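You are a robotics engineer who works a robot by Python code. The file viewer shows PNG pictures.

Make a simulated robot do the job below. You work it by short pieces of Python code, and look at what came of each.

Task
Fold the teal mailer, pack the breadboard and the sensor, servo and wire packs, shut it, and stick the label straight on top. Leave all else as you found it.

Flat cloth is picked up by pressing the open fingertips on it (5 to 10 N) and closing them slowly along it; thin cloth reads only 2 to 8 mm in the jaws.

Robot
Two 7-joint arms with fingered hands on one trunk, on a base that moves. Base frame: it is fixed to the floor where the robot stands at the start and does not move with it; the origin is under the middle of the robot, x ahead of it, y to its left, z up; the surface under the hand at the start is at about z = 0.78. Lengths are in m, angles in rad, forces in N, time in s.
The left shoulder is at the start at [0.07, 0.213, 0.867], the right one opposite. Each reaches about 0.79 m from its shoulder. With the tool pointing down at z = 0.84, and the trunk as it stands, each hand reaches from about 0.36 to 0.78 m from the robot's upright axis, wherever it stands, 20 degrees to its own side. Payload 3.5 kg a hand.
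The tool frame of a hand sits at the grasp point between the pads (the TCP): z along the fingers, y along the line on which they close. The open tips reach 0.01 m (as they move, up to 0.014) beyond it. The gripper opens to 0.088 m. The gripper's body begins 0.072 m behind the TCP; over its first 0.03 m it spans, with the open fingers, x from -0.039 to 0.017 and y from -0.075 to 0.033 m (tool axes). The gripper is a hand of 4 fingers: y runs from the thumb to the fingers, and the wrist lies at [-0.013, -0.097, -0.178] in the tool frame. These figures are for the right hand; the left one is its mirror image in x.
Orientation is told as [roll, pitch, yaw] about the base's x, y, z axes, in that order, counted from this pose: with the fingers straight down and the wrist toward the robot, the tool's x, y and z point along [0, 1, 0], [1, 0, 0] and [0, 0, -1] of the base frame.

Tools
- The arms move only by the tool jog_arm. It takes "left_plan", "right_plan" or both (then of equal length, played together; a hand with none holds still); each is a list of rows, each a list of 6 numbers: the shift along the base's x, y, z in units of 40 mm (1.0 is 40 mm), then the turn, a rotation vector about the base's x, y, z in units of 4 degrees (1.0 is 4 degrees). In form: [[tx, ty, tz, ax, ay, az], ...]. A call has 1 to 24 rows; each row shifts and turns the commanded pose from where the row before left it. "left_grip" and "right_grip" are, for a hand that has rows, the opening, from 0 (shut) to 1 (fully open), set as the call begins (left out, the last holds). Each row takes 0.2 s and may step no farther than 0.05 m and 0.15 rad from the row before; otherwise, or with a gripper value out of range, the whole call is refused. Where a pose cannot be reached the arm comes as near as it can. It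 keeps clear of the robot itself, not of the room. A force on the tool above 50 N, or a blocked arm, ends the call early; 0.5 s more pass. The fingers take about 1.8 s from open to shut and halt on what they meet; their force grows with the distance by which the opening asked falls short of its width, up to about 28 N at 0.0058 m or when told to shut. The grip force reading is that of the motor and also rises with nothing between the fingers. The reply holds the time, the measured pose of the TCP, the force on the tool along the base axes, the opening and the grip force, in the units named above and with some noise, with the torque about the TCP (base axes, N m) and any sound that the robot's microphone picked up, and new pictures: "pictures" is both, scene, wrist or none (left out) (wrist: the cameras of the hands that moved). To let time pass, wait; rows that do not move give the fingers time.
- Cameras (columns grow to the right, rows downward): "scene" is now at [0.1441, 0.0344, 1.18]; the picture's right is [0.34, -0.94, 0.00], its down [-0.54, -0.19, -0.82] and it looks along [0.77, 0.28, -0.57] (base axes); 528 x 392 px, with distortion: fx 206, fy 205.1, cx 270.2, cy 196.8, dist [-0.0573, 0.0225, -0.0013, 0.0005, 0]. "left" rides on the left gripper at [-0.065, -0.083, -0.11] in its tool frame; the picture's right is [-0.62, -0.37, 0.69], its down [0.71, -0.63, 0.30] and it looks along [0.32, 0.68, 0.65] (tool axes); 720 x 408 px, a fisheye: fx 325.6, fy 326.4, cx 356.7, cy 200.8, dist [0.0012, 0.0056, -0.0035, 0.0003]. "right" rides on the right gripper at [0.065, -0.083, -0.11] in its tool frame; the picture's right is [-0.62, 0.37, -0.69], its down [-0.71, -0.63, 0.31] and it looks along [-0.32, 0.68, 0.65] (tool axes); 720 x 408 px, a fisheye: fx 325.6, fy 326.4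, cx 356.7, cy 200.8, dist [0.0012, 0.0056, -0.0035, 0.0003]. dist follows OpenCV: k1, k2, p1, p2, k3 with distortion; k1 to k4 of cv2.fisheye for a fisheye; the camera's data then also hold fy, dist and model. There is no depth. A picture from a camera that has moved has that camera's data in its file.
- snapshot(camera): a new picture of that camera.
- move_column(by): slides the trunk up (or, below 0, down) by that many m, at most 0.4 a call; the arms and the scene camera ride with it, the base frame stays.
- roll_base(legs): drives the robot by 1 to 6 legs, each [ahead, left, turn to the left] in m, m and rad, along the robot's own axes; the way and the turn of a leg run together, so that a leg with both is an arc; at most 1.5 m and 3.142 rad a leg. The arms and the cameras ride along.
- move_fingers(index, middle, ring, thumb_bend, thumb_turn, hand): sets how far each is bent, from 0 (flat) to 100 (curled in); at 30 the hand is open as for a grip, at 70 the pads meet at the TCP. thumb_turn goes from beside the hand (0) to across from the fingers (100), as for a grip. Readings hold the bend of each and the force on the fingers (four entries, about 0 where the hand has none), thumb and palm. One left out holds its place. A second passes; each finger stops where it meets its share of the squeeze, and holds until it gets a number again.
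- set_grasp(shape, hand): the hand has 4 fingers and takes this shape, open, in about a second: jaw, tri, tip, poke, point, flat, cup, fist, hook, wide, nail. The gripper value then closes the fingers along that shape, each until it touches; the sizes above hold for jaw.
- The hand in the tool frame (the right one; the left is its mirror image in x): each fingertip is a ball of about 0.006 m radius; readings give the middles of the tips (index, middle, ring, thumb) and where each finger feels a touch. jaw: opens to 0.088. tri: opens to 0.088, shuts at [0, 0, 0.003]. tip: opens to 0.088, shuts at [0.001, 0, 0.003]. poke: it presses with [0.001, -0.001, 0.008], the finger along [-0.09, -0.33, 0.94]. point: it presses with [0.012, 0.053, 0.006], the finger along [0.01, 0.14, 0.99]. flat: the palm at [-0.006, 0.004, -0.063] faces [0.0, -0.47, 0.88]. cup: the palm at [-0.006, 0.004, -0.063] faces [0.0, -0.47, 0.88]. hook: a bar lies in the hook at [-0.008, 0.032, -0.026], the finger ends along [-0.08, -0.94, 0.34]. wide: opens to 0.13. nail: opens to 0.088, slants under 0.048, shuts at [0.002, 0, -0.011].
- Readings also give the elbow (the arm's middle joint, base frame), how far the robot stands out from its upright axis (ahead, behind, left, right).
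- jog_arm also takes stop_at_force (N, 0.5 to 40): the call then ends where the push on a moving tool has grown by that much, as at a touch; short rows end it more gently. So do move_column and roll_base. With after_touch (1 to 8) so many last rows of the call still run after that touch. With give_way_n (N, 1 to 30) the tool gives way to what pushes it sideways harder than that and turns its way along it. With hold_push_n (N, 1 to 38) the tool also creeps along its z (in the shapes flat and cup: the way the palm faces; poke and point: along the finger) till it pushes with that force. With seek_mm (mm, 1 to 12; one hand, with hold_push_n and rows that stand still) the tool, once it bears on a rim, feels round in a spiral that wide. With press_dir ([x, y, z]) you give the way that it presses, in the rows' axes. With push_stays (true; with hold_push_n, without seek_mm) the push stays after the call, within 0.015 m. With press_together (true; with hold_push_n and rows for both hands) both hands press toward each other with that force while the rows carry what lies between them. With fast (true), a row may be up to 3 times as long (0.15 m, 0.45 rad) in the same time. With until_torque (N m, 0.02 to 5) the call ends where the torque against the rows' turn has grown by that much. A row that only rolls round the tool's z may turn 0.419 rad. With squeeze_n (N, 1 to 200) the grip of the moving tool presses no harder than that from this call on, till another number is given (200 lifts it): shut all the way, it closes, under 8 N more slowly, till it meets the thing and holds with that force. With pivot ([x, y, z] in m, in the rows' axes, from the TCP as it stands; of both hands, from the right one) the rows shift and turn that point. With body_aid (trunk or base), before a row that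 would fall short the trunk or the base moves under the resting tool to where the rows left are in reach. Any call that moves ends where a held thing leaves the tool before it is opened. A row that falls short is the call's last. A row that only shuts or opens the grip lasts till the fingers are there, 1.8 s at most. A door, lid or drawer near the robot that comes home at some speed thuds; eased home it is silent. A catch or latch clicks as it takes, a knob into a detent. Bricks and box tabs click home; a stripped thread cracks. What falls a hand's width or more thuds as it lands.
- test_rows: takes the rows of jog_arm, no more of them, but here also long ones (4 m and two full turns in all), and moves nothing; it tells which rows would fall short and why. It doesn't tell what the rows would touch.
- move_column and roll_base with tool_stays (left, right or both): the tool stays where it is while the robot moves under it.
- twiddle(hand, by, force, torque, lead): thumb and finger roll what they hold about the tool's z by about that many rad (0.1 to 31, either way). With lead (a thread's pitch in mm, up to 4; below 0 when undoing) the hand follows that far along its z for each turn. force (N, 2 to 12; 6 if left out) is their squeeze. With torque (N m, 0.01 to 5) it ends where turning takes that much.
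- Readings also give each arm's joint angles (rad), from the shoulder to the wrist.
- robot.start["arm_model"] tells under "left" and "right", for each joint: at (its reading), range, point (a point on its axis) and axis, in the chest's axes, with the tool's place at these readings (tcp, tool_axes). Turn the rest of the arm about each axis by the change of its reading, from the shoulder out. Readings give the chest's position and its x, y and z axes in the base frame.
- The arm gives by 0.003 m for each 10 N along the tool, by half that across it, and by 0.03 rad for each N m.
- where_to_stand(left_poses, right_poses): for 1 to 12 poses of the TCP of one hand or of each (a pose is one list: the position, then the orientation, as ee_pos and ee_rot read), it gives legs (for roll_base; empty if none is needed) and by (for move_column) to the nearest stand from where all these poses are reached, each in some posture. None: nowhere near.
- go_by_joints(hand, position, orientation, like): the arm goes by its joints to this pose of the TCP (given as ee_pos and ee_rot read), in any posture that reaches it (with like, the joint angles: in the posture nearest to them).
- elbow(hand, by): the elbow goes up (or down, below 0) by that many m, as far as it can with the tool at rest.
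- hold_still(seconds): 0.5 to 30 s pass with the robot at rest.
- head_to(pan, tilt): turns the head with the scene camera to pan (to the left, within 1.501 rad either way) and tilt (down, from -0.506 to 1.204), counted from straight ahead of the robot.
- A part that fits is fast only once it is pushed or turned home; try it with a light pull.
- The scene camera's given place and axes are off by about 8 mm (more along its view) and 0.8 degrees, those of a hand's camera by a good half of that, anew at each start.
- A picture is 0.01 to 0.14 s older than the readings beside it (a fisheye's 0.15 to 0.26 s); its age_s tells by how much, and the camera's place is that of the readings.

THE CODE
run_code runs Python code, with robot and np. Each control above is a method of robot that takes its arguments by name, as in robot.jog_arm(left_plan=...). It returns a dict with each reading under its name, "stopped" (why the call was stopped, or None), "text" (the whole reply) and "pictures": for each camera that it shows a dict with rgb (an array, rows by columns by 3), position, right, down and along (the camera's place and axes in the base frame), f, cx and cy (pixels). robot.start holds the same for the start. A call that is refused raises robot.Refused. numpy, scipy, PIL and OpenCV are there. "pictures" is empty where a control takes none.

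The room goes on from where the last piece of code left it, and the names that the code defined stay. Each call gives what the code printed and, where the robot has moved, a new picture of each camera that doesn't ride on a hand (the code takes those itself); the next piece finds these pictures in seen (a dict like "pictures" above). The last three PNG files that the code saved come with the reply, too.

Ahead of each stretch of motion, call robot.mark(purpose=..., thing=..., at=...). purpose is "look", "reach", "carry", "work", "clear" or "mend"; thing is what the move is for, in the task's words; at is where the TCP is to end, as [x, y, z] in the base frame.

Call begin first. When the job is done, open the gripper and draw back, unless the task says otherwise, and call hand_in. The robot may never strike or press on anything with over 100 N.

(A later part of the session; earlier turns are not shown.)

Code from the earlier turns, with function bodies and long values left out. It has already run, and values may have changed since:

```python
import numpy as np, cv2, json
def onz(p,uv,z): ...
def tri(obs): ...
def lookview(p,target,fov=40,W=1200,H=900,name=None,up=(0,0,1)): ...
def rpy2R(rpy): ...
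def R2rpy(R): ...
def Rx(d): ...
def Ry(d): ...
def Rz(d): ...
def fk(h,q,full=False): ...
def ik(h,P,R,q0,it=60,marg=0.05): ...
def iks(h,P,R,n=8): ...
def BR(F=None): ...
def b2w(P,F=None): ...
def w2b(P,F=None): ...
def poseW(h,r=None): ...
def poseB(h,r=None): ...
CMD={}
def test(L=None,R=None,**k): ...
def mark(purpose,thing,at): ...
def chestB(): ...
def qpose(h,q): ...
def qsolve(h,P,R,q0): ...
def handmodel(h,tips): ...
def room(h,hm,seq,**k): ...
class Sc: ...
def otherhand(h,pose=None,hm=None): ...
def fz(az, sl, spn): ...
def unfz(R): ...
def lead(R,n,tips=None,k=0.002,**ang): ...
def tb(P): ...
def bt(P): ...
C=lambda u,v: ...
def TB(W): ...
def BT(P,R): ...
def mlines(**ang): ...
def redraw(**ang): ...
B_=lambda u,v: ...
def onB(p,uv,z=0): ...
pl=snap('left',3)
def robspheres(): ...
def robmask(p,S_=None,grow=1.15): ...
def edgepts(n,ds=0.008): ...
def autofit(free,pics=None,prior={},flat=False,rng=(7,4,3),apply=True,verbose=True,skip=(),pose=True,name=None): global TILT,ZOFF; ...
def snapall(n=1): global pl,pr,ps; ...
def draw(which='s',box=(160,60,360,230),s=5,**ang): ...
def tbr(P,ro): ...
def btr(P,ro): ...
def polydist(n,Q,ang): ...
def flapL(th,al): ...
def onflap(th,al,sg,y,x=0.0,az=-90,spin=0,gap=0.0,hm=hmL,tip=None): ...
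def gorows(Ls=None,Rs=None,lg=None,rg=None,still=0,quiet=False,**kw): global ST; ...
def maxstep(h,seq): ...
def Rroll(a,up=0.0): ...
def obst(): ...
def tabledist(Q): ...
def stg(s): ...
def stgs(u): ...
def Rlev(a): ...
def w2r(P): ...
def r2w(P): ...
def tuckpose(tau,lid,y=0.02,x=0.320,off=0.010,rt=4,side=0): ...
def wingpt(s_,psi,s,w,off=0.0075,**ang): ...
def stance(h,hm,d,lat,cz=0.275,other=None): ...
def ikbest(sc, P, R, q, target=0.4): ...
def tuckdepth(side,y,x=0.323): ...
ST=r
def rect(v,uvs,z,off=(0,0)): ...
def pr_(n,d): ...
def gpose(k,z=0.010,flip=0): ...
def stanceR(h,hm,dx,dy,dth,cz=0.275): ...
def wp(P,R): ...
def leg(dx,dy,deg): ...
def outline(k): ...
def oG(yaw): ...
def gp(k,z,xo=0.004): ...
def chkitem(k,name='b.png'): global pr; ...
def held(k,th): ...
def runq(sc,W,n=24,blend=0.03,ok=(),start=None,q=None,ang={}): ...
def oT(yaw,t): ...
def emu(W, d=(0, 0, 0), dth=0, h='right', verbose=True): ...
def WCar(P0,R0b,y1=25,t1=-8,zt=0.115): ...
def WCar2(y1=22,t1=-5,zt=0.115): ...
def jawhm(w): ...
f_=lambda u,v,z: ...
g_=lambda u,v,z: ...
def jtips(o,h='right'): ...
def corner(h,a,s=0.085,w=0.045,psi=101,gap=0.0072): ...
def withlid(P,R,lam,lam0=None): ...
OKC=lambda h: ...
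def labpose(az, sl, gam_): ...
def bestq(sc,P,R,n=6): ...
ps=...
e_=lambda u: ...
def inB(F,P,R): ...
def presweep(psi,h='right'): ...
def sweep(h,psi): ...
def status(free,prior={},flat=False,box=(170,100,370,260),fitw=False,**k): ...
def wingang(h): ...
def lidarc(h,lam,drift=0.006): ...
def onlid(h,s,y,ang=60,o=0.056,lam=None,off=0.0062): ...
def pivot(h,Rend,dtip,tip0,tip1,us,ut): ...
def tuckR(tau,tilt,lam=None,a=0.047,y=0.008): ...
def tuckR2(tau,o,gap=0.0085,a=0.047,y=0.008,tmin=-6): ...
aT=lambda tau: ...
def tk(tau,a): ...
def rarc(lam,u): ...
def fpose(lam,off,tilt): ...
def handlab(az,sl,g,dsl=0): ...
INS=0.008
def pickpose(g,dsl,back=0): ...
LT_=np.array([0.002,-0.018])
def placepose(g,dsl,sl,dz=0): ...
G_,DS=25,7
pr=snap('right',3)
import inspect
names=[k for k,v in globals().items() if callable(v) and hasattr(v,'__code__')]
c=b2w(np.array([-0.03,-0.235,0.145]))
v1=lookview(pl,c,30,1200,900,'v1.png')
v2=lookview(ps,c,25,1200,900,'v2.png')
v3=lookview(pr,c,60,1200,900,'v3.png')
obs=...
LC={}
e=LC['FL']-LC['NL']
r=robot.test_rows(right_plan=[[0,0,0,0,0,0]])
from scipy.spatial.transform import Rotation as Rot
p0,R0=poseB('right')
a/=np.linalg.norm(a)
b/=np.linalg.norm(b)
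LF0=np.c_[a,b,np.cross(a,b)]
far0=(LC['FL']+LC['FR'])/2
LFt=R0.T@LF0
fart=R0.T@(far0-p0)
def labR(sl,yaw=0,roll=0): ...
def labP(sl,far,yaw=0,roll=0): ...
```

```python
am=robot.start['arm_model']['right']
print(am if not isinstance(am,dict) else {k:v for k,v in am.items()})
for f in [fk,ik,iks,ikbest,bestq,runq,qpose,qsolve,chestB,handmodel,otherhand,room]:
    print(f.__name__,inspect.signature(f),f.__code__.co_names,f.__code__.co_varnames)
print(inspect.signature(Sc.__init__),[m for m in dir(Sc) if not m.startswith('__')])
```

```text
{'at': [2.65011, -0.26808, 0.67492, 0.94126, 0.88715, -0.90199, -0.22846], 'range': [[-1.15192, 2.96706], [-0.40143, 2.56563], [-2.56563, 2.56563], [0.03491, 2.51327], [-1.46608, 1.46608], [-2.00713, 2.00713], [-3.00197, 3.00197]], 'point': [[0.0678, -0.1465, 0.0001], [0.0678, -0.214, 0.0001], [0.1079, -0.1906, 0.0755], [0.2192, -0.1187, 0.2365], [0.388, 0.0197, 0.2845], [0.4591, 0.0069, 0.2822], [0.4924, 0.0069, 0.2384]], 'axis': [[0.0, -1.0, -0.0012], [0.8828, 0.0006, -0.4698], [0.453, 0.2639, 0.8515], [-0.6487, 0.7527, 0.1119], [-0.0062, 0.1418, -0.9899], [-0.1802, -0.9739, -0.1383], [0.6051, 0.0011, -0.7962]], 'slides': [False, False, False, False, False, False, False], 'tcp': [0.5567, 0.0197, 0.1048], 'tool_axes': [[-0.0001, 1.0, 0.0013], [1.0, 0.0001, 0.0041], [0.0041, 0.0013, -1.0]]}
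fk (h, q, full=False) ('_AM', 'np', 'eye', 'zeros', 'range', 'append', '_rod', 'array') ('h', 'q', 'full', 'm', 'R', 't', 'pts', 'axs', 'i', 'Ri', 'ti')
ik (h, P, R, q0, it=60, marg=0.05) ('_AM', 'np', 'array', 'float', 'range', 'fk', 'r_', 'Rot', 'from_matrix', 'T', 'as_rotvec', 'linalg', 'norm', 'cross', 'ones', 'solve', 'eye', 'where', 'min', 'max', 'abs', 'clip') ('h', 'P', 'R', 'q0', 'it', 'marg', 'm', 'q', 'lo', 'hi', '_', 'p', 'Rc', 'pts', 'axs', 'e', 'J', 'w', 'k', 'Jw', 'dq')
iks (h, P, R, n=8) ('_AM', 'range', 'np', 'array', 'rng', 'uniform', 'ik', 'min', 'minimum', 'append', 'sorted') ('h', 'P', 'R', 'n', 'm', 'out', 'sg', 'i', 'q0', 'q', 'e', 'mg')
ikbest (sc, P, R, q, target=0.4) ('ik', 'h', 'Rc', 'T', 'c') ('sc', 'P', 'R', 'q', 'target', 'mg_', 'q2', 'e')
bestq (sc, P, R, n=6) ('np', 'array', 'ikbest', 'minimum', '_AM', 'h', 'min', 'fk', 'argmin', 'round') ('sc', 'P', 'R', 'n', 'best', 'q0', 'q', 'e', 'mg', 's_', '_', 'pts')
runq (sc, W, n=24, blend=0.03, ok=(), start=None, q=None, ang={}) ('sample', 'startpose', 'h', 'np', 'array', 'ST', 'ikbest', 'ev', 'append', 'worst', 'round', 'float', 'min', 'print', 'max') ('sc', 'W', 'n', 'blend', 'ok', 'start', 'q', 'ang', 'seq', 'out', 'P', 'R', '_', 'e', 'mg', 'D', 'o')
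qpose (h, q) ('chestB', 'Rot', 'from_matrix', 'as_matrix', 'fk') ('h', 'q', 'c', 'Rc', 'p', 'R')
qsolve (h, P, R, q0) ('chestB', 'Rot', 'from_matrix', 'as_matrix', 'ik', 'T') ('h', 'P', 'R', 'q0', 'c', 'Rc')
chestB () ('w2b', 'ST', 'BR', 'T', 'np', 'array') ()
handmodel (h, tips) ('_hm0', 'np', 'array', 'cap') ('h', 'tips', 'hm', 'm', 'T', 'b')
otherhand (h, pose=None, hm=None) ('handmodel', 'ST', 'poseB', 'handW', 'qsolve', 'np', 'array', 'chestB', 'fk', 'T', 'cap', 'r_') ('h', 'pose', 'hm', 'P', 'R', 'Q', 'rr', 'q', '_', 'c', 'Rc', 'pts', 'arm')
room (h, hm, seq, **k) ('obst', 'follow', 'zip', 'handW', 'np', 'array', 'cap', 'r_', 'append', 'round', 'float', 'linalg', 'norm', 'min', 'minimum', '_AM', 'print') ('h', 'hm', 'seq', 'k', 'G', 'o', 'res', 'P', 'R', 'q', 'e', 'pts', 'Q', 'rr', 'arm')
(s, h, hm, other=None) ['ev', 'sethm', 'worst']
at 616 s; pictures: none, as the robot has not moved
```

```python
RNG=np.array(robot.start['arm_model']['right']['range'])
cB,RcB=chestB()
print(cB,np.round(RcB,3))
rg_=np.random.default_rng(1)
def family(P,R,h='right',n=150,c=None,Rc=None):
    c=cB if c is None else c; Rc=RcB if Rc is None else Rc
    RN=np.array(robot.start['arm_model'][h]['range'])
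    out=[]
    for i in range(n):
        q0=rg_.uniform(RN[:,0],RN[:,1])
        q,e=ik(h,Rc.T@(P-c),Rc.T@R,q0,60,0.0)
        if np.max(np.abs(e))<1e-3:
            f=fk(h,q,True); el=c+Rc@f[2][3]
            out.append((q,el,np.min(np.minimum(q-RN[:,0],RN[:,1]-q))))
    out.sort(key=lambda o:o[1][2])
    return out
def pf(out,st=1):
    last=None
    for q,el,m in out:
        if last is None or np.abs(q-last).max()>0.15:
            print(np.round(q,2),np.round(el,3),round(m,2)); last=q
print('now');pf(family(p0,R0))
P,R=labP(17,(0.060,-0.018,0.0795))
print('place');pf(family(P,R))
```

```text
[-0.5138  0.0533  0.2721] [[ 0.995  0.105  0.003]
 [-0.105  0.995 -0.001]
 [-0.003  0.     1.   ]]
now
[ 0.06  0.02 -2.39  2.05  1.12 -0.32 -2.6 ] [-0.434 -0.194 -0.021] 0.18
[-0.02  0.1  -2.49  2.07  0.96 -0.36 -2.57] [-0.457 -0.215 -0.02 ] 0.07
[ 0.17 -0.09 -2.24  2.03  1.33 -0.26 -2.65] [-0.4   -0.17  -0.017] 0.13
[ 2.87  2.57  0.22  2.11  0.18 -0.46 -2.36] [-0.524 -0.327  0.029] 0.0
[ 2.83  2.32  0.01  2.11 -0.2  -0.46 -2.25] [-0.524 -0.378  0.072] 0.13
[ 2.84  2.21 -0.1   2.1  -0.36 -0.45 -2.21] [-0.518 -0.398  0.093] 0.12
[ 2.92  2.05 -0.31  2.09 -0.6  -0.42 -2.14] [-0.501 -0.422  0.125] 0.05
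[-0.08  1.21  2.57  2.08 -0.8  -0.39 -2.09] [-0.482 -0.437  0.151] 0.0
[ 0.14  1.28  2.27  2.07 -0.94 -0.37 -2.05] [-0.465 -0.445  0.17 ] 0.3
[ 0.27  1.31  2.11  2.07 -1.   -0.35 -2.04] [-0.457 -0.448  0.178] 0.45
[ 0.46  1.33  1.87  2.06 -1.07 -0.34 -2.02] [-0.447 -0.45   0.187] 0.39
[ 0.61  1.33  1.7   2.05 -1.12 -0.32 -2.01] [-0.44  -0.451  0.193] 0.34
[ 0.83  1.33  1.43  2.05 -1.19 -0.3  -2.  ] [-0.429 -0.452  0.202] 0.27
[ 1.    1.32  1.23  2.04 -1.25 -0.29 -1.98] [-0.42  -0.452  0.209] 0.21
[ 1.25  1.28  0.91  2.03 -1.36 -0.25 -1.96] [-0.402 -0.451  0.221] 0.11
[ 1.42  1.23  0.69  2.01 -1.46 -0.22 -1.95] [-0.386 -0.448  0.231] 0.01
place
[-0.04  0.23  2.55  1.98 -0.28 -0.32 -2.81] [-0.463 -0.219 -0.02 ] 0.02
[ 0.12  0.4   2.27  1.97 -0.61 -0.28 -2.69] [-0.427 -0.264 -0.005] 0.3
[ 0.26  0.48  2.05  1.95 -0.83 -0.24 -2.62] [-0.397 -0.287  0.011] 0.38
[ 0.39  0.52  1.87  1.93 -1.   -0.19 -2.57] [-0.371 -0.3    0.025] 0.44
[ 0.52  0.54  1.68  1.91 -1.16 -0.14 -2.52] [-0.346 -0.307  0.041] 0.31
[ 0.68  0.54  1.47  1.89 -1.33 -0.07 -2.47] [-0.317 -0.309  0.061] 0.13
[ 0.79  0.52  1.32  1.87 -1.45 -0.01 -2.44] [-0.296 -0.307  0.076] 0.01
at 616 s; pictures: none, as the robot has not moved
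```

```python
qn=np.array(ST['right_joint angles'])
def fam1(P,R,c,Rc,n=14):
    best=None
    for t in np.linspace(-0.5,0.5,n):
        q0=qn+np.array([0,t,t*1.2,0,t*1.5,0,-t*0.5])
        q,e=ik('right',Rc.T@(P-c),Rc.T@R,q0,60,0.0)
        if np.max(np.abs(e))<1e-3 and q[0]>1.8 and q[1]>1.6:
            m=np.min(np.minimum(q-RNG[:,0],RNG[:,1]-q))
            if best is None or m>best[0]: best=(m,q)
    return best
P,R=labP(19,(0.060,-0.018,0.0795))
for dz in [0,0.06,-0.06]:
  for dx in [0,0.04,0.08]:
    row=[]
    for dy in [0,0.05,0.1,0.15,0.2]:
        bb=fam1(P,R,cB+[dx,dy,dz],RcB,7)
        row.append('  -- ' if bb is None else '%5.2f'%bb[0])
    print('dz',dz,'dx',dx,row)
```

```text
dz 0 dx 0 ['  -- ', '  -- ', '  -- ', '  -- ', '  -- ']
dz 0 dx 0.04 ['  -- ', '  -- ', ' 0.00', ' 0.04', ' 0.10']
dz 0 dx 0.08 ['  -- ', ' 0.00', ' 0.10', ' 0.20', ' 0.28']
dz 0.06 dx 0 ['  -- ', '  -- ', '  -- ', '  -- ', '  -- ']
dz 0.06 dx 0.04 ['  -- ', '  -- ', '  -- ', ' 0.04', ' 0.07']
dz 0.06 dx 0.08 ['  -- ', ' 0.00', ' 0.06', ' 0.12', ' 0.18']
dz -0.06 dx 0 ['  -- ', '  -- ', '  -- ', '  -- ', '  -- ']
dz -0.06 dx 0.04 ['  -- ', '  -- ', '  -- ', ' 0.06', ' 0.13']
dz -0.06 dx 0.08 ['  -- ', '  -- ', ' 0.07', ' 0.11', ' 0.18']
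at 616 s; pictures: none, as the robot has not moved
```

```python
def fkB(q,h='right'):
    p,R=fk(h,q)[:2]; return cB+RcB@p,RcB@R
pp,RR=fkB(qn); print('fk err',np.round(pp-p0,4),np.degrees(Rot.from_matrix(RR@R0.T).magnitude()))
corn=np.array([R0.T@(LC[k]-p0) for k in ['FL','FR','NL']])
Ph,Rh=labP(19,(0.055,-0.018,0.0795+0.03))
fam=family(Ph,Rh,n=120); pf(fam)
for qt in [min(fam,key=lambda o:abs(o[0][0]-x))[0] for x in (0.3,0.5)]:
    print('target',np.round(qt,2))
    for u in np.linspace(0,1,11):
        q=qn+(qt-qn)*u; p,R=fkB(q); cc=p+corn@R.T
        f=fk('right',q,True); el=cB+RcB@f[2][3]
        print(round(u,1),np.round(p,3),'off',np.round(np.linalg.norm(np.cross(p-p0,(Ph-p0)/np.linalg.norm(Ph-p0))),3),'rot',np.round(np.degrees(Rot.from_matrix(R@R0.T).as_rotvec())),'FL',np.round(cc[0],3),'FR',np.round(cc[1],3),'el',np.round(el,2))
```

```text
fk err [-0.0016 -0.0012  0.0002] 0.2978443118284728
[ 0.28  0.5   2.08  2.09 -0.8  -0.09 -2.68] [-0.393 -0.293  0.015] 0.32
[ 0.47  0.56  1.83  2.07 -1.02 -0.04 -2.62] [-0.358 -0.311  0.038] 0.38
[ 0.72  0.58  1.5   2.04 -1.29  0.04 -2.56] [-0.313 -0.32   0.072] 0.18
[ 0.83  0.56  1.35  2.03 -1.41  0.08 -2.54] [-0.293 -0.319  0.088] 0.05
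target [ 0.28  0.5   2.08  2.09 -0.8  -0.09 -2.68]
0.0 [-0.076 -0.231  0.16 ] off 0.001 rot [ 0. -0. -0.] FL [ 0.02  -0.195  0.116] FR [ 0.025 -0.27   0.131] el [-0.52 -0.38  0.08]
0.1 [-0.086 -0.285  0.143] off 0.019 rot [-13.   4.  -7.] FL [ 0.009 -0.272  0.087] FR [ 0.008 -0.342  0.118] el [-0.55 -0.42  0.13]
0.2 [-0.086 -0.306  0.143] off 0.019 rot [-25.   6.  -9.] FL [ 0.007 -0.309  0.082] FR [ 0.005 -0.37   0.128] el [-0.55 -0.44  0.19]
0.3 [-0.073 -0.293  0.147] off 0.019 rot [-35.   5.  -6.] FL [ 0.019 -0.302  0.086] FR [ 0.021 -0.355  0.141] el [-0.52 -0.46  0.23]
0.4 [-0.056 -0.25   0.145] off 0.026 rot [-41.   2.  -1.] FL [ 0.038 -0.255  0.086] FR [ 0.044 -0.301  0.147] el [-0.47 -0.46  0.26]
0.5 [-0.044 -0.184  0.139] off 0.03 rot [-42.  -2.   5.] FL [ 0.051 -0.178  0.082] FR [ 0.062 -0.223  0.143] el [-0.42 -0.46  0.26]
0.6 [-0.043 -0.111  0.134] off 0.024 rot [-37.  -5.  10.] FL [ 0.052 -0.09   0.08 ] FR [ 0.066 -0.139  0.137] el [-0.38 -0.44  0.23]
0.7 [-0.05  -0.046  0.138] off 0.015 rot [-28.  -8.  13.] FL [ 0.043 -0.011  0.089] FR [ 0.06  -0.067  0.138] el [-0.34 -0.42  0.18]
0.8 [-0.056 -0.003  0.15 ] off 0.016 rot [-16.  -7.  12.] FL [0.037 0.041 0.107] FR [ 0.054 -0.025  0.143] el [-0.34 -0.39  0.12]
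0.9 [-0.053  0.008  0.16 ] off 0.018 rot [-2. -4.  6.] FL [0.041 0.052 0.121] FR [ 0.054 -0.021  0.139] el [-0.35 -0.34  0.06]
1.0 [-0.042 -0.017  0.15 ] off 0.0 rot [11.  2. -4.] FL [0.055 0.02  0.11 ] FR [ 0.055 -0.056  0.109] el [-0.39 -0.29  0.01]
target [ 0.47  0.56  1.83  2.07 -1.02 -0.04 -2.62]
0.0 [-0.076 -0.231  0.16 ] off 0.001 rot [ 0. -0. -0.] FL [ 0.02  -0.195  0.116] FR [ 0.025 -0.27   0.131] el [-0.52 -0.38  0.08]
0.1 [-0.085 -0.285  0.145] off 0.017 rot [-12.   3.  -7.] FL [ 0.011 -0.272  0.09 ] FR [ 0.009 -0.342  0.12 ] el [-0.55 -0.41  0.13]
0.2 [-0.084 -0.31   0.146] off 0.016 rot [-23.   5. -10.] FL [ 0.01  -0.312  0.088] FR [ 0.006 -0.376  0.131] el [-0.55 -0.44  0.18]
0.3 [-0.072 -0.304  0.153] off 0.016 rot [-32.   4.  -9.] FL [ 0.022 -0.314  0.095] FR [ 0.019 -0.369  0.147] el [-0.52 -0.45  0.23]
0.4 [-0.055 -0.269  0.155] off 0.026 rot [-38.   1.  -6.] FL [ 0.041 -0.277  0.1  ] FR [ 0.041 -0.327  0.157] el [-0.48 -0.46  0.25]
0.5 [-0.04  -0.213  0.152] off 0.033 rot [-39.  -2.  -0.] FL [ 0.058 -0.212  0.099] FR [ 0.062 -0.261  0.158] el [-0.43 -0.46  0.26]
0.6 [-0.034 -0.146  0.147] off 0.029 rot [-35.  -5.   4.] FL [ 0.064 -0.133  0.096] FR [ 0.072 -0.185  0.152] el [-0.38 -0.45  0.24]
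0.7 [-0.037 -0.083  0.146] off 0.017 rot [-27.  -7.   7.] FL [ 0.06  -0.057  0.099] FR [ 0.071 -0.115  0.147] el [-0.35 -0.43  0.2 ]
0.8 [-0.043 -0.035  0.151] off 0.001 rot [-16.  -7.   7.] FL [0.053 0.001 0.108] FR [ 0.065 -0.065  0.144] el [-0.33 -0.4   0.15]
0.9 [-0.045 -0.011  0.156] off 0.008 rot [-2. -4.  4.] FL [0.05  0.028 0.117] FR [ 0.06  -0.045  0.135] el [-0.33 -0.36  0.09]
1.0 [-0.042 -0.017  0.15 ] off 0.0 rot [11.  2. -4.] FL [0.055 0.02  0.11 ] FR [ 0.055 -0.056  0.109] el [-0.36 -0.31  0.04]
at 616 s; pictures: none, as the robot has not moved
```

```python
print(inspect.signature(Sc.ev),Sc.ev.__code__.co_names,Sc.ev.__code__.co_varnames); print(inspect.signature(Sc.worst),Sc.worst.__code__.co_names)
hmR=handmodel('right',ST['right_fingertips'])
sc=Sc('right',hmR,otherhand('left'))
Ph,Rh=labP(17,(0.058,-0.018,0.0795+0.045))
fam=family(Ph,Rh,n=120); pf(fam)
qt=min(fam,key=lambda o:abs(o[0][0]-0.55))[0]
print(np.round(qt,3),np.round(Ph,4))
for u in np.linspace(0,1,11):
    q=qn+(qt-qn)*u; p,R=fkB(q); cc=p+corn@R.T
    try:
        o=sc.ev(p,R,q)
        w=sc.worst(o[-1] if isinstance(o,tuple) else o)
    except Exception as e: w=repr(e)
    print(round(u,1),np.round(p,3),'FL',np.round(cc[0],3),w)
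```

```text
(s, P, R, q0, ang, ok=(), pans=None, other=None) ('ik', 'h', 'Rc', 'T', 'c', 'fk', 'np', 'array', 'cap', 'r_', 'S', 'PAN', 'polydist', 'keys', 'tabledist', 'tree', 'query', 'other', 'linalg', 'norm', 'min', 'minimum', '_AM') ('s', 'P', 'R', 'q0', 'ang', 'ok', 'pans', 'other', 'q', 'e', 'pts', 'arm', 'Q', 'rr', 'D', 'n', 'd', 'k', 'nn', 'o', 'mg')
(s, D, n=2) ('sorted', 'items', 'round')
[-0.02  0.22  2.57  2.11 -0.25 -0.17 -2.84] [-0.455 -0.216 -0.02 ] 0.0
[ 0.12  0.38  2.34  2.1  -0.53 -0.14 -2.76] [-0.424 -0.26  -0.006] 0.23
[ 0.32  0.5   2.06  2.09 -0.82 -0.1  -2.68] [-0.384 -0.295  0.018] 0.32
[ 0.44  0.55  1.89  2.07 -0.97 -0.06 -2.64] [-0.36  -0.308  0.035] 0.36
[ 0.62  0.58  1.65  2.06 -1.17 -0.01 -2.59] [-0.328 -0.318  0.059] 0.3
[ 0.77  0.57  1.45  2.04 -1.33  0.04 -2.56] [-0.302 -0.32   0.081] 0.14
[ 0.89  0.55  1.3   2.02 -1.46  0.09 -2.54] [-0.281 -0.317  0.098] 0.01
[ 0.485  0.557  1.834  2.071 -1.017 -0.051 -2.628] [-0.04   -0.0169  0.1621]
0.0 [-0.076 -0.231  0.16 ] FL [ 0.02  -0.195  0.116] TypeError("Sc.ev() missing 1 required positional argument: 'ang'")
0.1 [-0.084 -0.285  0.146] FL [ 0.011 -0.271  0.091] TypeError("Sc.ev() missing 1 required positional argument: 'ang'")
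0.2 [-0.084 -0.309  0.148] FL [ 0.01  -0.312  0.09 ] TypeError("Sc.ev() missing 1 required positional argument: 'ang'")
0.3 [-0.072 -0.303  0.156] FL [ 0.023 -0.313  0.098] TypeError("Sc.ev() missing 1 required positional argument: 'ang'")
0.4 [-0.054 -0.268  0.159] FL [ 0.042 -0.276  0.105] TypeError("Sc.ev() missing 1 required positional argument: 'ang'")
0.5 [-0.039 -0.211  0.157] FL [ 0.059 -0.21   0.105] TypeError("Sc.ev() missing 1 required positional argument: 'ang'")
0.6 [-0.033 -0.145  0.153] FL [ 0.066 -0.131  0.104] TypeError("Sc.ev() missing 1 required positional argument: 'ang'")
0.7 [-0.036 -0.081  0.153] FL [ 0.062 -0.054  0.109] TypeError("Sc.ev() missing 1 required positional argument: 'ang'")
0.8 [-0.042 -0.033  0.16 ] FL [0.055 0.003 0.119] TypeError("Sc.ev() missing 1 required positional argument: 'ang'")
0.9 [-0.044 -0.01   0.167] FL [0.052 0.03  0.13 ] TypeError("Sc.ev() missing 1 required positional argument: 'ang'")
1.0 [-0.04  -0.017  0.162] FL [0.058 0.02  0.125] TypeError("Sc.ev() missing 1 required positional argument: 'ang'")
at 616 s; pictures: none, as the robot has not moved
```

```python
for u in np.linspace(0,1,11):
    q=qn+(qt-qn)*u; p,R=fkB(q)
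    o=sc.ev(p,R,q,{})
    D=[x for x in o if isinstance(x,dict)][0]
    print(round(u,1),np.round(p,3),sc.worst(D,4))
for sl in (12,17,22):
    P,R=labP(sl,(0.060,-0.018,0.0795)); o=sc.ev(P,R,qt,{}); D=[x for x in o if isinstance(x,dict)][0]; print(sl,np.round(P,3),sc.worst(D,4))
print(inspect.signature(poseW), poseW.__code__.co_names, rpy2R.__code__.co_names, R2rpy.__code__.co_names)
print(R2rpy(BR()@R0),ST['right_ee_rot'],b2w(p0))
```

```text
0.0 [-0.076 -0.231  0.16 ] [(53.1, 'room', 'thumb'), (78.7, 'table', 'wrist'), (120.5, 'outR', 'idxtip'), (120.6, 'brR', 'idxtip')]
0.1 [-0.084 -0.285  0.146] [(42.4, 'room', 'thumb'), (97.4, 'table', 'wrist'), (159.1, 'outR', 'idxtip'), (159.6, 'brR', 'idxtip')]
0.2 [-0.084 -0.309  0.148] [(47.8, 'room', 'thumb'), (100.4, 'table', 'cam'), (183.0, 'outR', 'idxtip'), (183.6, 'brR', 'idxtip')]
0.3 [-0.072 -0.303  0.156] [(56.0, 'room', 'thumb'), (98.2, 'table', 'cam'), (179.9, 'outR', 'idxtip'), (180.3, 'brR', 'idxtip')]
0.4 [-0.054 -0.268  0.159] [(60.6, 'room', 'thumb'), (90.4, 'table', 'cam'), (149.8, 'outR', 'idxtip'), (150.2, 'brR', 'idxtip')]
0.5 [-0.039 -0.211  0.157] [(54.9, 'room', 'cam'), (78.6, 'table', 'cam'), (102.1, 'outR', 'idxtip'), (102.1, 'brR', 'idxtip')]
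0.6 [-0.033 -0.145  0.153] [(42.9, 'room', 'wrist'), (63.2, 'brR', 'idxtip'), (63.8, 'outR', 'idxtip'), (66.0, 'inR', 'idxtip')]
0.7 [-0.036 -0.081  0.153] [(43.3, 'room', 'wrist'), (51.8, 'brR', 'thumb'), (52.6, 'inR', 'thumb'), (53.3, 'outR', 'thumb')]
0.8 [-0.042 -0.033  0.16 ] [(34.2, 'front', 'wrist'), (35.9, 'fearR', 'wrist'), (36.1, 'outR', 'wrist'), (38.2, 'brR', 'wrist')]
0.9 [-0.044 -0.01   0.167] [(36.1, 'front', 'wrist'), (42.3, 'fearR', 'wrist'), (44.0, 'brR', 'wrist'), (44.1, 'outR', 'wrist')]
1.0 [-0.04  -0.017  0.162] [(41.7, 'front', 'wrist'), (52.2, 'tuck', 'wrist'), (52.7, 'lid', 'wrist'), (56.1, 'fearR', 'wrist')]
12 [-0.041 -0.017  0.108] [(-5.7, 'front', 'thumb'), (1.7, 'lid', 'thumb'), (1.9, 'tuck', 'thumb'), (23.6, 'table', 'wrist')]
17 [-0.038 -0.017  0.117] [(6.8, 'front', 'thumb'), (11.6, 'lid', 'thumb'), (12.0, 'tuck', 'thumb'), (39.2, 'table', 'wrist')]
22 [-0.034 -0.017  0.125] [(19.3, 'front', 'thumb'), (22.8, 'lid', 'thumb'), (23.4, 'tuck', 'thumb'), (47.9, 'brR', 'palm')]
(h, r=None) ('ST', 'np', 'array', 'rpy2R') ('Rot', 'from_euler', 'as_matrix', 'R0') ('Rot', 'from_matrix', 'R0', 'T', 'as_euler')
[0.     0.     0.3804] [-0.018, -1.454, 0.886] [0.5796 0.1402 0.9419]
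at 616 s; pictures: none, as the robot has not moved
```

```python
R0n=R0.copy(); R0=np.array([[0,1,0],[1,0,0],[0,0,-1.]])
mine=set('a b c e P R p q f o r D w fam sc out k u am obs LC p0 corn RNG cB RcB qn qt Ph Rh pp RR LF0 LFt fart far0 rg_ pf family fam1 bb row hmR names n labR labP fkB cc el'.split())
import dis
for k_,v_ in list(globals().items()):
    if callable(v_) and hasattr(v_,'__code__') and k_ in names:
        g={i.argval for i in dis.get_instructions(v_) if i.opname=='LOAD_GLOBAL'}&mine
        if g: print(k_,g)
print(R2rpy(BR()@R0n),ST['right_ee_rot'], np.round(poseB('right')[1]-R0n,4))
sc=Sc('right',hmR,otherhand('left'))
for u in np.linspace(0.6,1,5):
    q=qn+(qt-qn)*u; p,R=fkB(q)
    o=sc.ev(p,R,q,{})
    D=[x for x in o if isinstance(x,dict)][0]
    print(round(u,1),np.round(p,3),sc.worst(D,3),D.get('other'))
```

```text
cost {'hmR', 'q'}
T3 {'p0'}
[-0.018 -1.454  0.886] [-0.018, -1.454, 0.886] [[0. 0. 0.]
 [0. 0. 0.]
 [0. 0. 0.]]
0.6 [-0.033 -0.145  0.153] [(42.9, 'room', 'wrist'), (63.2, 'brR', 'idxtip'), (63.8, 'outR', 'idxtip')] [0.2398 0.2327 0.226  0.22   0.22   0.2166 0.2134 0.2104 0.2109 0.208  0.2054 0.2488 0.2419 0.2355 0.2296 0.2296 0.2264 0.2234 0.2206 0.2211 0.2183 0.2154
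 0.2611 0.2545 0.2484 0.2426 0.2426 0.2393 0.2362 0.2332 0.2337 0.2303 0.227  0.272  0.2635 0.2553 0.2473 0.2493 0.2421 0.235  0.2281 0.2286 0.2209 0.2134
 0.3163 0.3064 0.2968 0.2874 0.2779 0.2688 0.26   0.3083 0.2981 0.2882 0.2786 0.2693 0.2598 0.2507 0.3008 0.2904 0.2802 0.2704 0.2608 0.2515 0.2421 0.3072
 0.3233 0.3396 0.356  0.2997 0.3067 0.3149 0.3241 0.3578 0.4189 0.4189 0.4627 0.508  0.5546 0.6022]
0.7 [-0.036 -0.081  0.153] [(43.3, 'room', 'wrist'), (51.8, 'brR', 'thumb'), (52.6, 'inR', 'thumb')] [0.1964 0.1866 0.1772 0.1682 0.1682 0.1633 0.1585 0.1539 0.1544 0.1498 0.1453 0.2041 0.1948 0.1858 0.1772 0.1772 0.1724 0.1678 0.1634 0.1639 0.1596 0.1555
 0.2147 0.2059 0.1974 0.1893 0.1893 0.1846 0.1801 0.1757 0.1762 0.1716 0.1673 0.2178 0.2081 0.1986 0.1892 0.1912 0.183  0.1749 0.1669 0.1674 0.1595 0.1518
 0.2607 0.2519 0.2434 0.2354 0.2274 0.2197 0.2126 0.2536 0.2445 0.2358 0.2275 0.2197 0.2118 0.2045 0.2472 0.2379 0.2289 0.2205 0.2125 0.2048 0.1972 0.252
 0.2682 0.2846 0.3011 0.2466 0.253  0.2607 0.2698 0.303  0.3671 0.3671 0.4128 0.4599 0.508  0.5569]
0.8 [-0.042 -0.033  0.16 ] [(34.2, 'front', 'wrist'), (35.9, 'fearR', 'wrist'), (36.1, 'outR', 'wrist')] [0.1721 0.1602 0.1486 0.1371 0.1371 0.1306 0.1241 0.1178 0.1183 0.1119 0.1057 0.1783 0.167  0.1558 0.145  0.145  0.1387 0.1326 0.1267 0.1272 0.1211 0.1152
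 0.1865 0.1759 0.1655 0.1553 0.1553 0.1493 0.1435 0.1377 0.1382 0.1322 0.1263 0.1792 0.1688 0.1584 0.1482 0.1502 0.1414 0.1327 0.1242 0.1247 0.1173 0.1099
 0.2188 0.2116 0.205  0.199  0.1931 0.1877 0.1831 0.2128 0.2053 0.1985 0.1923 0.1867 0.1811 0.1763 0.2076 0.2    0.193  0.1866 0.181  0.1755 0.1706 0.2098
 0.2254 0.2413 0.2575 0.2067 0.2124 0.2197 0.2285 0.2594 0.3243 0.3243 0.3702 0.4176 0.466  0.5152]
0.9 [-0.044 -0.01   0.167] [(36.1, 'front', 'wrist'), (42.3, 'fearR', 'wrist'), (44.0, 'brR', 'wrist')] [0.1639 0.1513 0.1387 0.1262 0.1262 0.119  0.1118 0.1047 0.1052 0.0978 0.0905 0.1692 0.157  0.145  0.1332 0.1332 0.1263 0.1195 0.1128 0.1133 0.1064 0.0996
 0.1757 0.1643 0.153  0.1419 0.1419 0.1353 0.1288 0.1224 0.1229 0.1161 0.1094 0.1595 0.1489 0.1385 0.1282 0.1302 0.1215 0.113  0.1048 0.1053 0.0986 0.0923
 0.1953 0.1895 0.1846 0.1805 0.1769 0.1735 0.1711 0.19   0.1841 0.1791 0.1748 0.1712 0.1678 0.1652 0.1858 0.1798 0.1746 0.1703 0.1667 0.1632 0.1606 0.1853
 0.2001 0.2154 0.231  0.1841 0.1892 0.1962 0.2048 0.2328 0.2969 0.2969 0.3414 0.3879 0.4356 0.4843]
1.0 [-0.04  -0.017  0.162] [(41.7, 'front', 'wrist'), (52.2, 'tuck', 'wrist'), (52.7, 'lid', 'wrist')] [0.1643 0.1518 0.1393 0.127  0.127  0.1199 0.1129 0.1059 0.1064 0.0992 0.092  0.1705 0.1586 0.1468 0.1352 0.1352 0.1285 0.1219 0.1154 0.1159 0.1092 0.1026
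 0.1775 0.1663 0.1552 0.1442 0.1442 0.1378 0.1314 0.1252 0.1257 0.119  0.1124 0.1544 0.1442 0.1342 0.1244 0.1264 0.1183 0.1104 0.1029 0.1034 0.0985 0.0935
 0.1892 0.1844 0.1804 0.1773 0.175  0.1735 0.1722 0.1835 0.1785 0.1744 0.1712 0.1689 0.167  0.1657 0.1789 0.1738 0.1695 0.1662 0.1638 0.1617 0.1603 0.1777
 0.1918 0.2065 0.2216 0.1729 0.1788 0.1866 0.1961 0.2235 0.2858 0.2858 0.329  0.3745 0.4214 0.4696]
at 616 s; pictures: none, as the robot has not moved
```

```python
Ph,Rh=labP(19,(0.058,-0.018,0.0795+0.042))
q_,e_=ik('right',RcB.T@(Ph-cB),RcB.T@Rh,qt,60,0.05); print(np.round(q_,2),np.round(Ph,4))
mark('carry','label',Ph)
r=robot.go_by_joints(hand='right',position=[float(x) for x in b2w(Ph)],orientation=[float(x) for x in R2rpy(BR()@Rh)],like=[float(x) for x in q_])
ST=r; CMD.clear()
print(r['text'])
snapall(3)
print(poseB('right')[0],np.degrees(Rot.from_matrix(poseB('right')[1]@Rh.T).as_rotvec()))
def labviews(c=(0.01,-0.018,0.125),f1=55,f2=32,f3=60):
    global v1,v2,v3
    c=b2w(np.array(c))
    v1=lookview(pl,c,f1,1200,900,'v1.png'); v2=lookview(ps,c,f2,1200,900,'v2.png'); v3=lookview(pr,c,f3,1200,900,'v3.png')
labviews()
```

```text
[ 0.49  0.56  1.84  2.09 -1.01 -0.   -2.63] [-0.0386 -0.0169  0.1625]
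Traceback (most recent call last):
  File "code283", line 4, in <module>
    r=robot.go_by_joints(hand='right',position=[float(x) for x in b2w(Ph)],orientation=[float(x) for x in R2rpy(BR()@Rh)],like=[float(x) for x in q_])
Refused: it found no way there; nothing moved
at 616 s; pictures: scene
```

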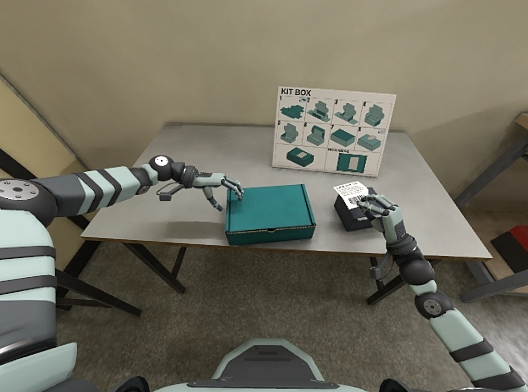

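```python
def labviews(c=(0.01,-0.018,0.125),f1=55,f2=32,f3=60):
    global v1,v2,v3
    c=b2w(np.array(c))
    v1=lookview(pl,c,f1,1200,900,'v1.png'); v2=lookview(ps,c,f2,1200,900,'v2.png'); v3=lookview(pr,c,f3,1200,900,'v3.png')
done=False
for (fx,fy,dz,q1) in [(0.05,-0.03,0.06,0.65),(0.045,-0.05,0.08,0.7),(0.04,-0.08,0.09,0.8),(0.03,-0.12,0.10,0.9)]:
    Ph,Rh=labP(19,(fx,fy,0.0795+dz))
    fam=family(Ph,Rh,n=60); q_=min([o for o in fam if o[2]>0.1],key=lambda o:abs(o[0][0]-q1))[0]
    zs=[(fkB(qn+(q_-qn)*u)[0]+corn@fkB(qn+(q_-qn)*u)[1].T)[:,2].min() for u in np.linspace(0,1,21)]
    print(np.round(Ph,3),np.round(q_,2),'lowest label z',round(min(zs),3))
    if min(zs)<0.088: continue
    mark('carry','label',Ph)
    try:
        r=robot.go_by_joints(hand='right',position=[float(x) for x in b2w(Ph)],orientation=[float(x) for x in R2rpy(BR()@Rh)],like=[float(x) for x in q_])
        done=True; break
    except robot.Refused as e: print('refused',e)
if done:
    ST=r; CMD.clear(); print(r['text'])
    snapall(3)
    print(poseB('right')[0],np.degrees(Rot.from_matrix(poseB('right')[1]@Rh.T).as_rotvec()))
    labviews((fx-0.05,fy,0.0795+dz))
```

```text
[-0.047 -0.029  0.18 ] [ 0.7   0.64  1.6   2.17 -1.21  0.09 -2.61] lowest label z 0.097
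refused it found no way there; nothing moved
[-0.052 -0.049  0.2  ] [ 0.72  0.72  1.62  2.25 -1.19  0.12 -2.6 ] lowest label z 0.101
refused it found no way there; nothing moved
[-0.057 -0.079  0.21 ] [ 0.47  0.8   1.97  2.32 -0.95  0.09 -2.56] lowest label z 0.099
refused it found no way there; nothing moved
[-0.067 -0.119  0.22 ] [ 0.94  1.01  1.39  2.36 -1.3   0.11 -2.41] lowest label z 0.108
refused it found no way there; nothing moved
at 616 s; pictures: scene
```

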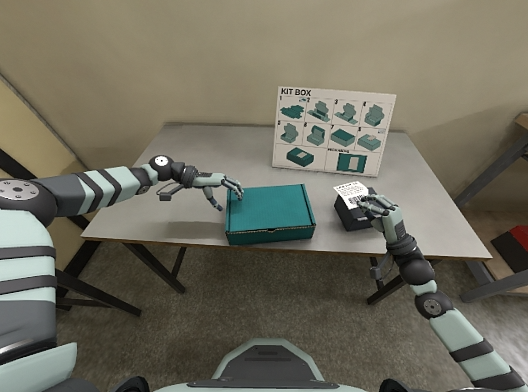

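```python
P,R=labP(20,(0.060,-0.018,0.0795))
qL=np.array(ST['left_joint angles']); RNL=np.array(robot.start['arm_model']['left']['range'])
pL,RL=poseB('left')
def ikL(Pt,Rt,c,q0):
    q,e=ik('left',RcB.T@(Pt-c),RcB.T@Rt,q0,100,0.05); return q,np.max(np.abs(e)),np.min(np.minimum(q-RNL[:,0],RNL[:,1]-q))
for dx in [0.045,0.06,0.075]:
    for dy in [0.17,0.2,0.23]:
        c_=cB+[dx,dy,0]
        bb=fam1(P,R,c_,RcB,7); b2=fam1(P+[0.012,0.01,0],R,c_,RcB,7)
        q,e,m=ikL(pL,RL,c_,qL); q2,e2,m2=ikL(pL+[0.04,-0.14,0.0],RL,c_,q)
        sc=Sc('right',hmR,otherhand('left'))
        o=sc.ev(p0+[dx,dy,0],R0n,qn,{}); D=[x for x in o if isinstance(x,dict)][0]
        print(dx,dy,'R',None if bb is None else round(bb[0],2),None if b2 is None else round(b2[0],2),'L',np.round(q,2),round(e,4),round(m,2),'|',round(e2,4),round(m2,2),sc.worst(D,2))
```

```text
0.045 0.17 R 0.09 0.04 L [ 1.88  0.32  0.7   1.44 -0.52 -0.6  -0.96] 0.0002 0.72 | 0.0001 0.27 [(33.0, 'front', 'wrist'), (34.6, 'fearR', 'wrist')]
0.045 0.2 R 0.12 0.08 L [ 1.85  0.24  0.74  1.38 -0.5  -0.58 -0.93] 0.0 0.65 | 0.0002 0.11 [(31.5, 'front', 'wrist'), (35.2, 'fearR', 'wrist')]
0.045 0.23 R 0.15 0.12 L [ 1.82  0.17  0.77  1.31 -0.48 -0.57 -0.91] 0.0 0.57 | 0.0101 0.05 [(31.5, 'front', 'wrist'), (42.0, 'tuck', 'wrist')]
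0.06 0.17 R 0.15 0.09 L [ 1.91  0.33  0.68  1.52 -0.52 -0.55 -0.98] 0.0 0.73 | 0.0 0.3 [(20.8, 'front', 'wrist'), (22.4, 'fearR', 'wrist')]
0.06 0.2 R 0.19 0.12 L [ 1.88  0.25  0.72  1.46 -0.5  -0.53 -0.95] 0.0 0.66 | 0.0 0.19 [(19.0, 'front', 'wrist'), (23.2, 'fearR', 'wrist')]
0.06 0.23 R 0.23 0.16 L [ 1.85  0.18  0.76  1.39 -0.48 -0.51 -0.92] 0.0 0.58 | 0.001 0.05 [(19.0, 'front', 'wrist'), (29.2, 'tuck', 'wrist')]
0.075 0.17 R 0.21 0.15 L [ 1.94  0.33  0.66  1.6  -0.52 -0.5  -1.  ] 0.0 0.73 | 0.0 0.33 [(10.1, 'front', 'wrist'), (11.2, 'outR', 'wrist')]
0.075 0.2 R 0.26 0.19 L [ 1.91  0.26  0.7   1.54 -0.5  -0.48 -0.96] 0.0 0.66 | 0.0 0.23 [(8.0, 'front', 'wrist'), (12.7, 'brR', 'wrist')]
0.075 0.23 R 0.3 0.23 L [ 1.88  0.19  0.74  1.47 -0.48 -0.46 -0.93] 0.0 0.59 | 0.0 0.1 [(8.0, 'front', 'wrist'), (17.5, 'tuck', 'wrist')]
at 616 s; pictures: none, as the robot has not moved
```

```python
foot=onz(ps,(548/3,876/3),0.0); print('trestle foot B',np.round(w2b(foot),3))
nose=onz(ps,(805/3,1018/3),0.25); print('base nose B',np.round(w2b(nose),3))
d=RcB.T@np.array([0.052,0.19,0]); print(d)
mark('carry','label',p0+[0.052,0.19,0])
r=robot.roll_base(legs=[[float(d[0]),float(d[1]),0.0]],tool_stays='left')
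ST=r; CMD.clear(); print(r['text'])
snapall(3)
print(poseB('right')[0],poseB('left')[0],chestB()[0])
labviews((0.02,-0.04,0.125))
```

```text
trestle foot B [[ 0.046  0.531 -0.783]]
base nose B [[-0.273  0.026 -0.533]]
[0.0318 0.1944 0.    ]
time_s: 620.7
left_ee_pos: [0.5303, 0.483, 0.8806]
left_ee_rot: [-0.416, -0.468, -1.025]
left_contact_force: [0.9, -0.4, 0.5]
left_moment: [0.0, 0.02, 0.02]
left_width: 0.0554
left_finger_force: 0.0
left_shape: jaw
left_bend: [45.0, 45.0, 45.0, 44.0, 100.0]
left_finger forces: [0.0, 0.0, 0.1, 0.0, 0.0, 0.0]
left_fingertips: [[-0.005, 0.0332, 0.0038], [0.0086, 0.0343, 0.0027], [0.0234, 0.0341, -0.0008], [0.0005, -0.0349, 0.0017]]
left_joint angles: [1.881, 0.274, 0.707, 1.454, -0.511, -0.552, -0.953]
left_elbow: [0.3049, 0.7919, 1.1243]
right_ee_pos: [0.5578, 0.3329, 0.9401]
right_ee_rot: [-0.01, -1.454, 0.879]
right_contact_force: [0.5, 0.2, 0.0]
right_moment: [0.02, 0.0, -0.03]
right_width: 0.0
right_finger_force: 11.8
right_shape: jaw
right_bend: [70.0, 71.0, 72.0, 70.0, 100.0]
right_finger forces: [7.5, 3.1, 0.2, 0.0, 10.7, 0.1]
right_fingertips: [[0.0047, 0.0014, 0.0033], [-0.0088, 0.003, 0.0019], [-0.0226, 0.0011, -0.0013], [0.0006, -0.006, 0.0024]]
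right_touch: [[0.0053, -0.0026, 0.0027], [-0.009, -0.0009, 0.0022], -, [0.0013, -0.0025, 0.0015]]
right_joint angles: [2.826, 2.283, -0.017, 2.103, -0.255, -0.464, -2.236]
right_elbow: [0.1922, 0.0222, 0.8623]
trunk travel left (down, up): [-0.619, 0.221]
robot x, y, heading: [0.0372, 0.4298, 0.272]
stands out: [0.569, 0.265, 0.348, 0.513]
chest position: [0.0452, 0.4327, 1.0548]
chest axes: [[0.9621, 0.2727, -0.0028], [-0.2727, 0.9621, 0.0012], [0.003, -0.0004, 1.0]]
head pan, tilt: [-0.002, 0.848]
[-0.0231 -0.0426  0.1575] [0.0071 0.107  0.098 ] [-0.462   0.2404  0.2722]
at 621 s; pictures: scene, v1.png, v2.png, v3.png
```

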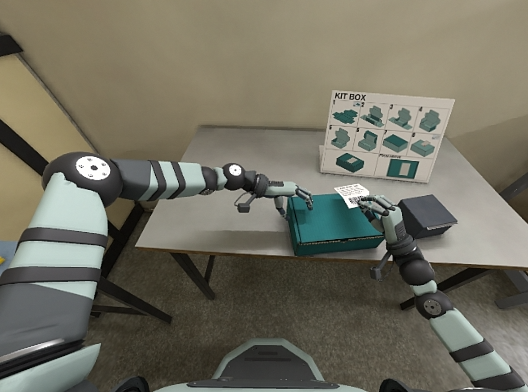

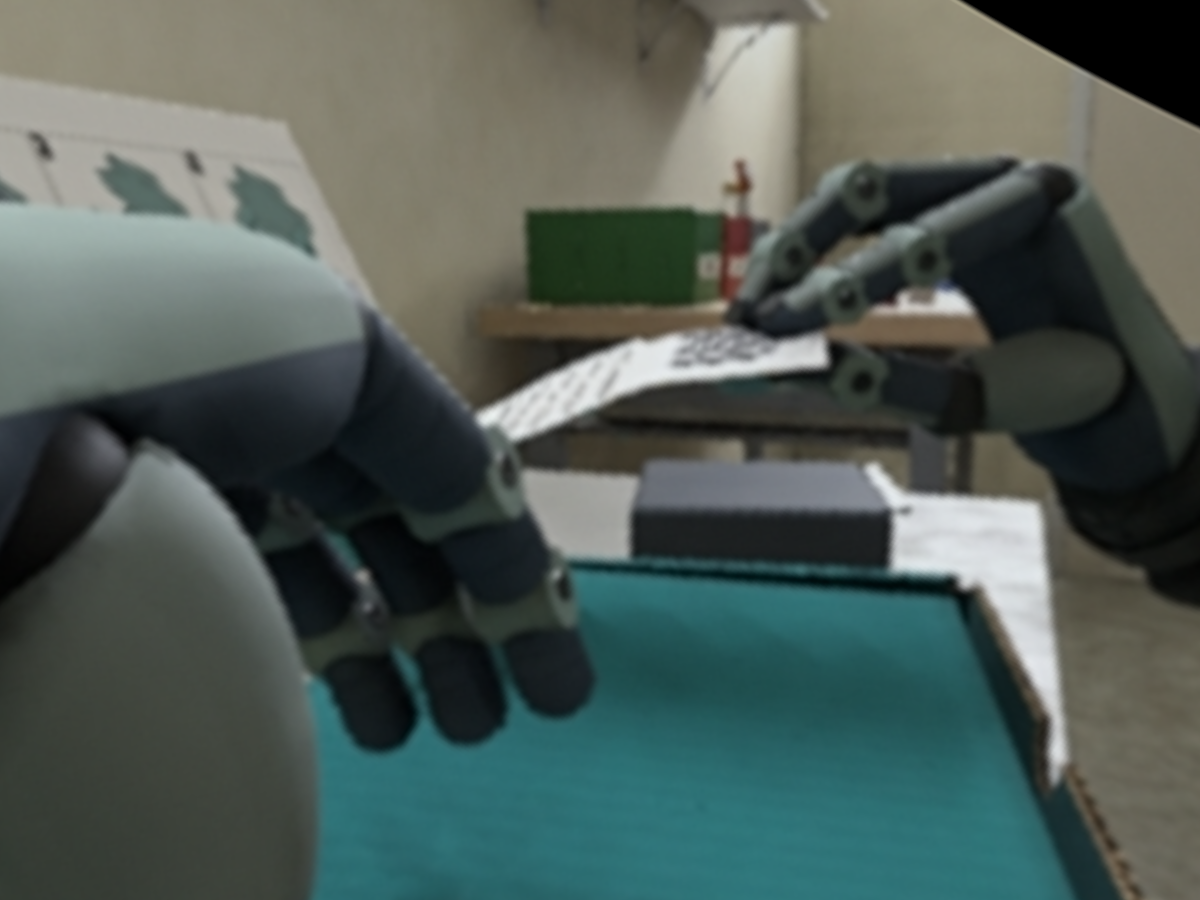

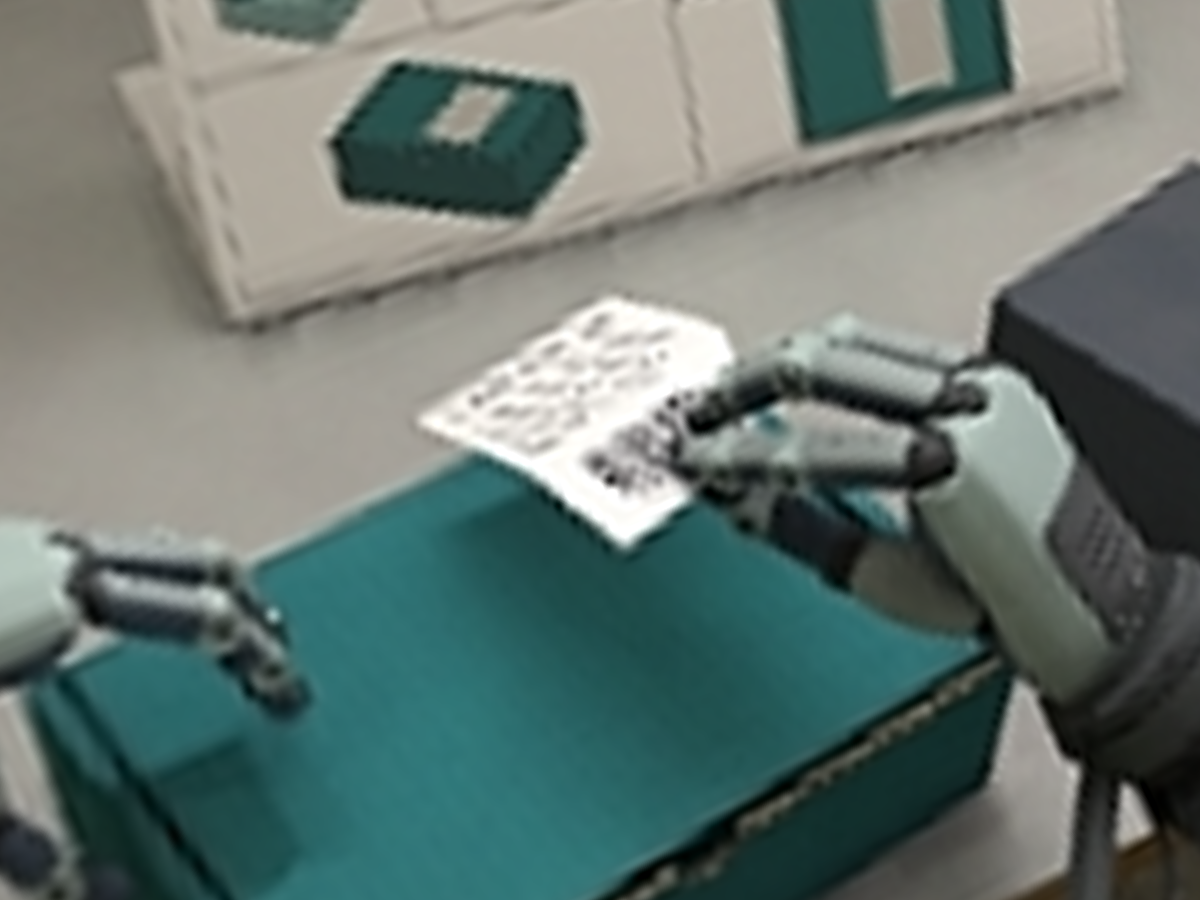

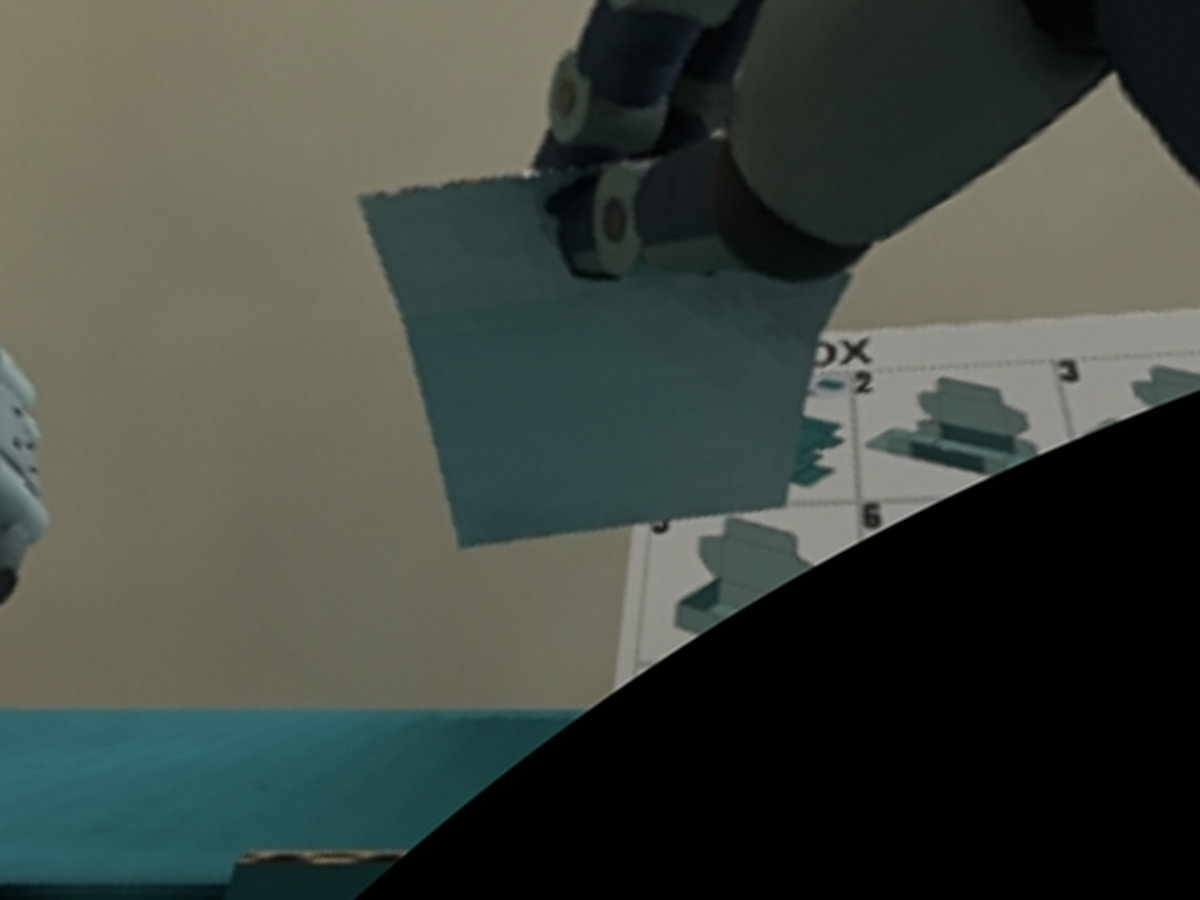

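```python
cB,RcB=chestB(); qn=np.array(ST['right_joint angles']); qL=np.array(ST['left_joint angles'])
obs={'FL':[(v2,(412,421)),(v3,(459,548))],
'FR':[(v2,(610,293)),(v3,(785,505))],
'NL':[(v1,(830,366)),(v2,(625,548)),(v3,(359,196))]}
def labfit(obs):
    LC={}
    for k,o in obs.items():
        out=tri(o); LC[k]=w2b(out[0]); print(k,np.round(LC[k],4),out[1])
    e=LC['FL']-LC['FR']; print('far edge',np.round(e,4),round(np.linalg.norm(e),4),'yaw',np.degrees(np.arctan2(-e[0],e[1])).round(1),'roll',np.degrees(np.arctan2(e[2],np.hypot(e[0],e[1]))).round(1))
    e=LC['FL']-LC['NL']; print('left edge',np.round(e,4),round(np.linalg.norm(e),4),'yaw',np.degrees(np.arctan2(e[1],e[0])).round(1),'slope',np.degrees(np.arctan2(e[2],np.hypot(e[0],e[1]))).round(1))
    return LC
LC2=labfit(obs)
p1,R1n=poseB('right'); print('pred',np.round(p1+corn@R1n.T,4))
draw('s',(270,170,410,275),9)
draw('l',(200,40,680,408),3)
```

```text
FL [ 0.0743 -0.0088  0.1122] [array([-1.3,  1.5]), array([ 2.3, -1.3])]
FR [ 0.0764 -0.0854  0.1227] [array([-2.1,  1.4]), array([ 3. , -1.5])]
NL [-0.0341 -0.0072  0.1499] [array([-1.2, -2.7]), array([-1.4,  3.7]), array([ 5.2, -0.5])]
far edge [-0.0021  0.0766 -0.0105] 0.0773 yaw 1.6 roll -7.8
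left edge [ 0.1085 -0.0016 -0.0377] 0.1148 yaw -0.8 slope -19.2
pred [[ 0.0722 -0.0069  0.1133]
 [ 0.0781 -0.0817  0.1283]
 [-0.0366 -0.0078  0.1459]]
at 621 s; pictures: a.png, b.png
```

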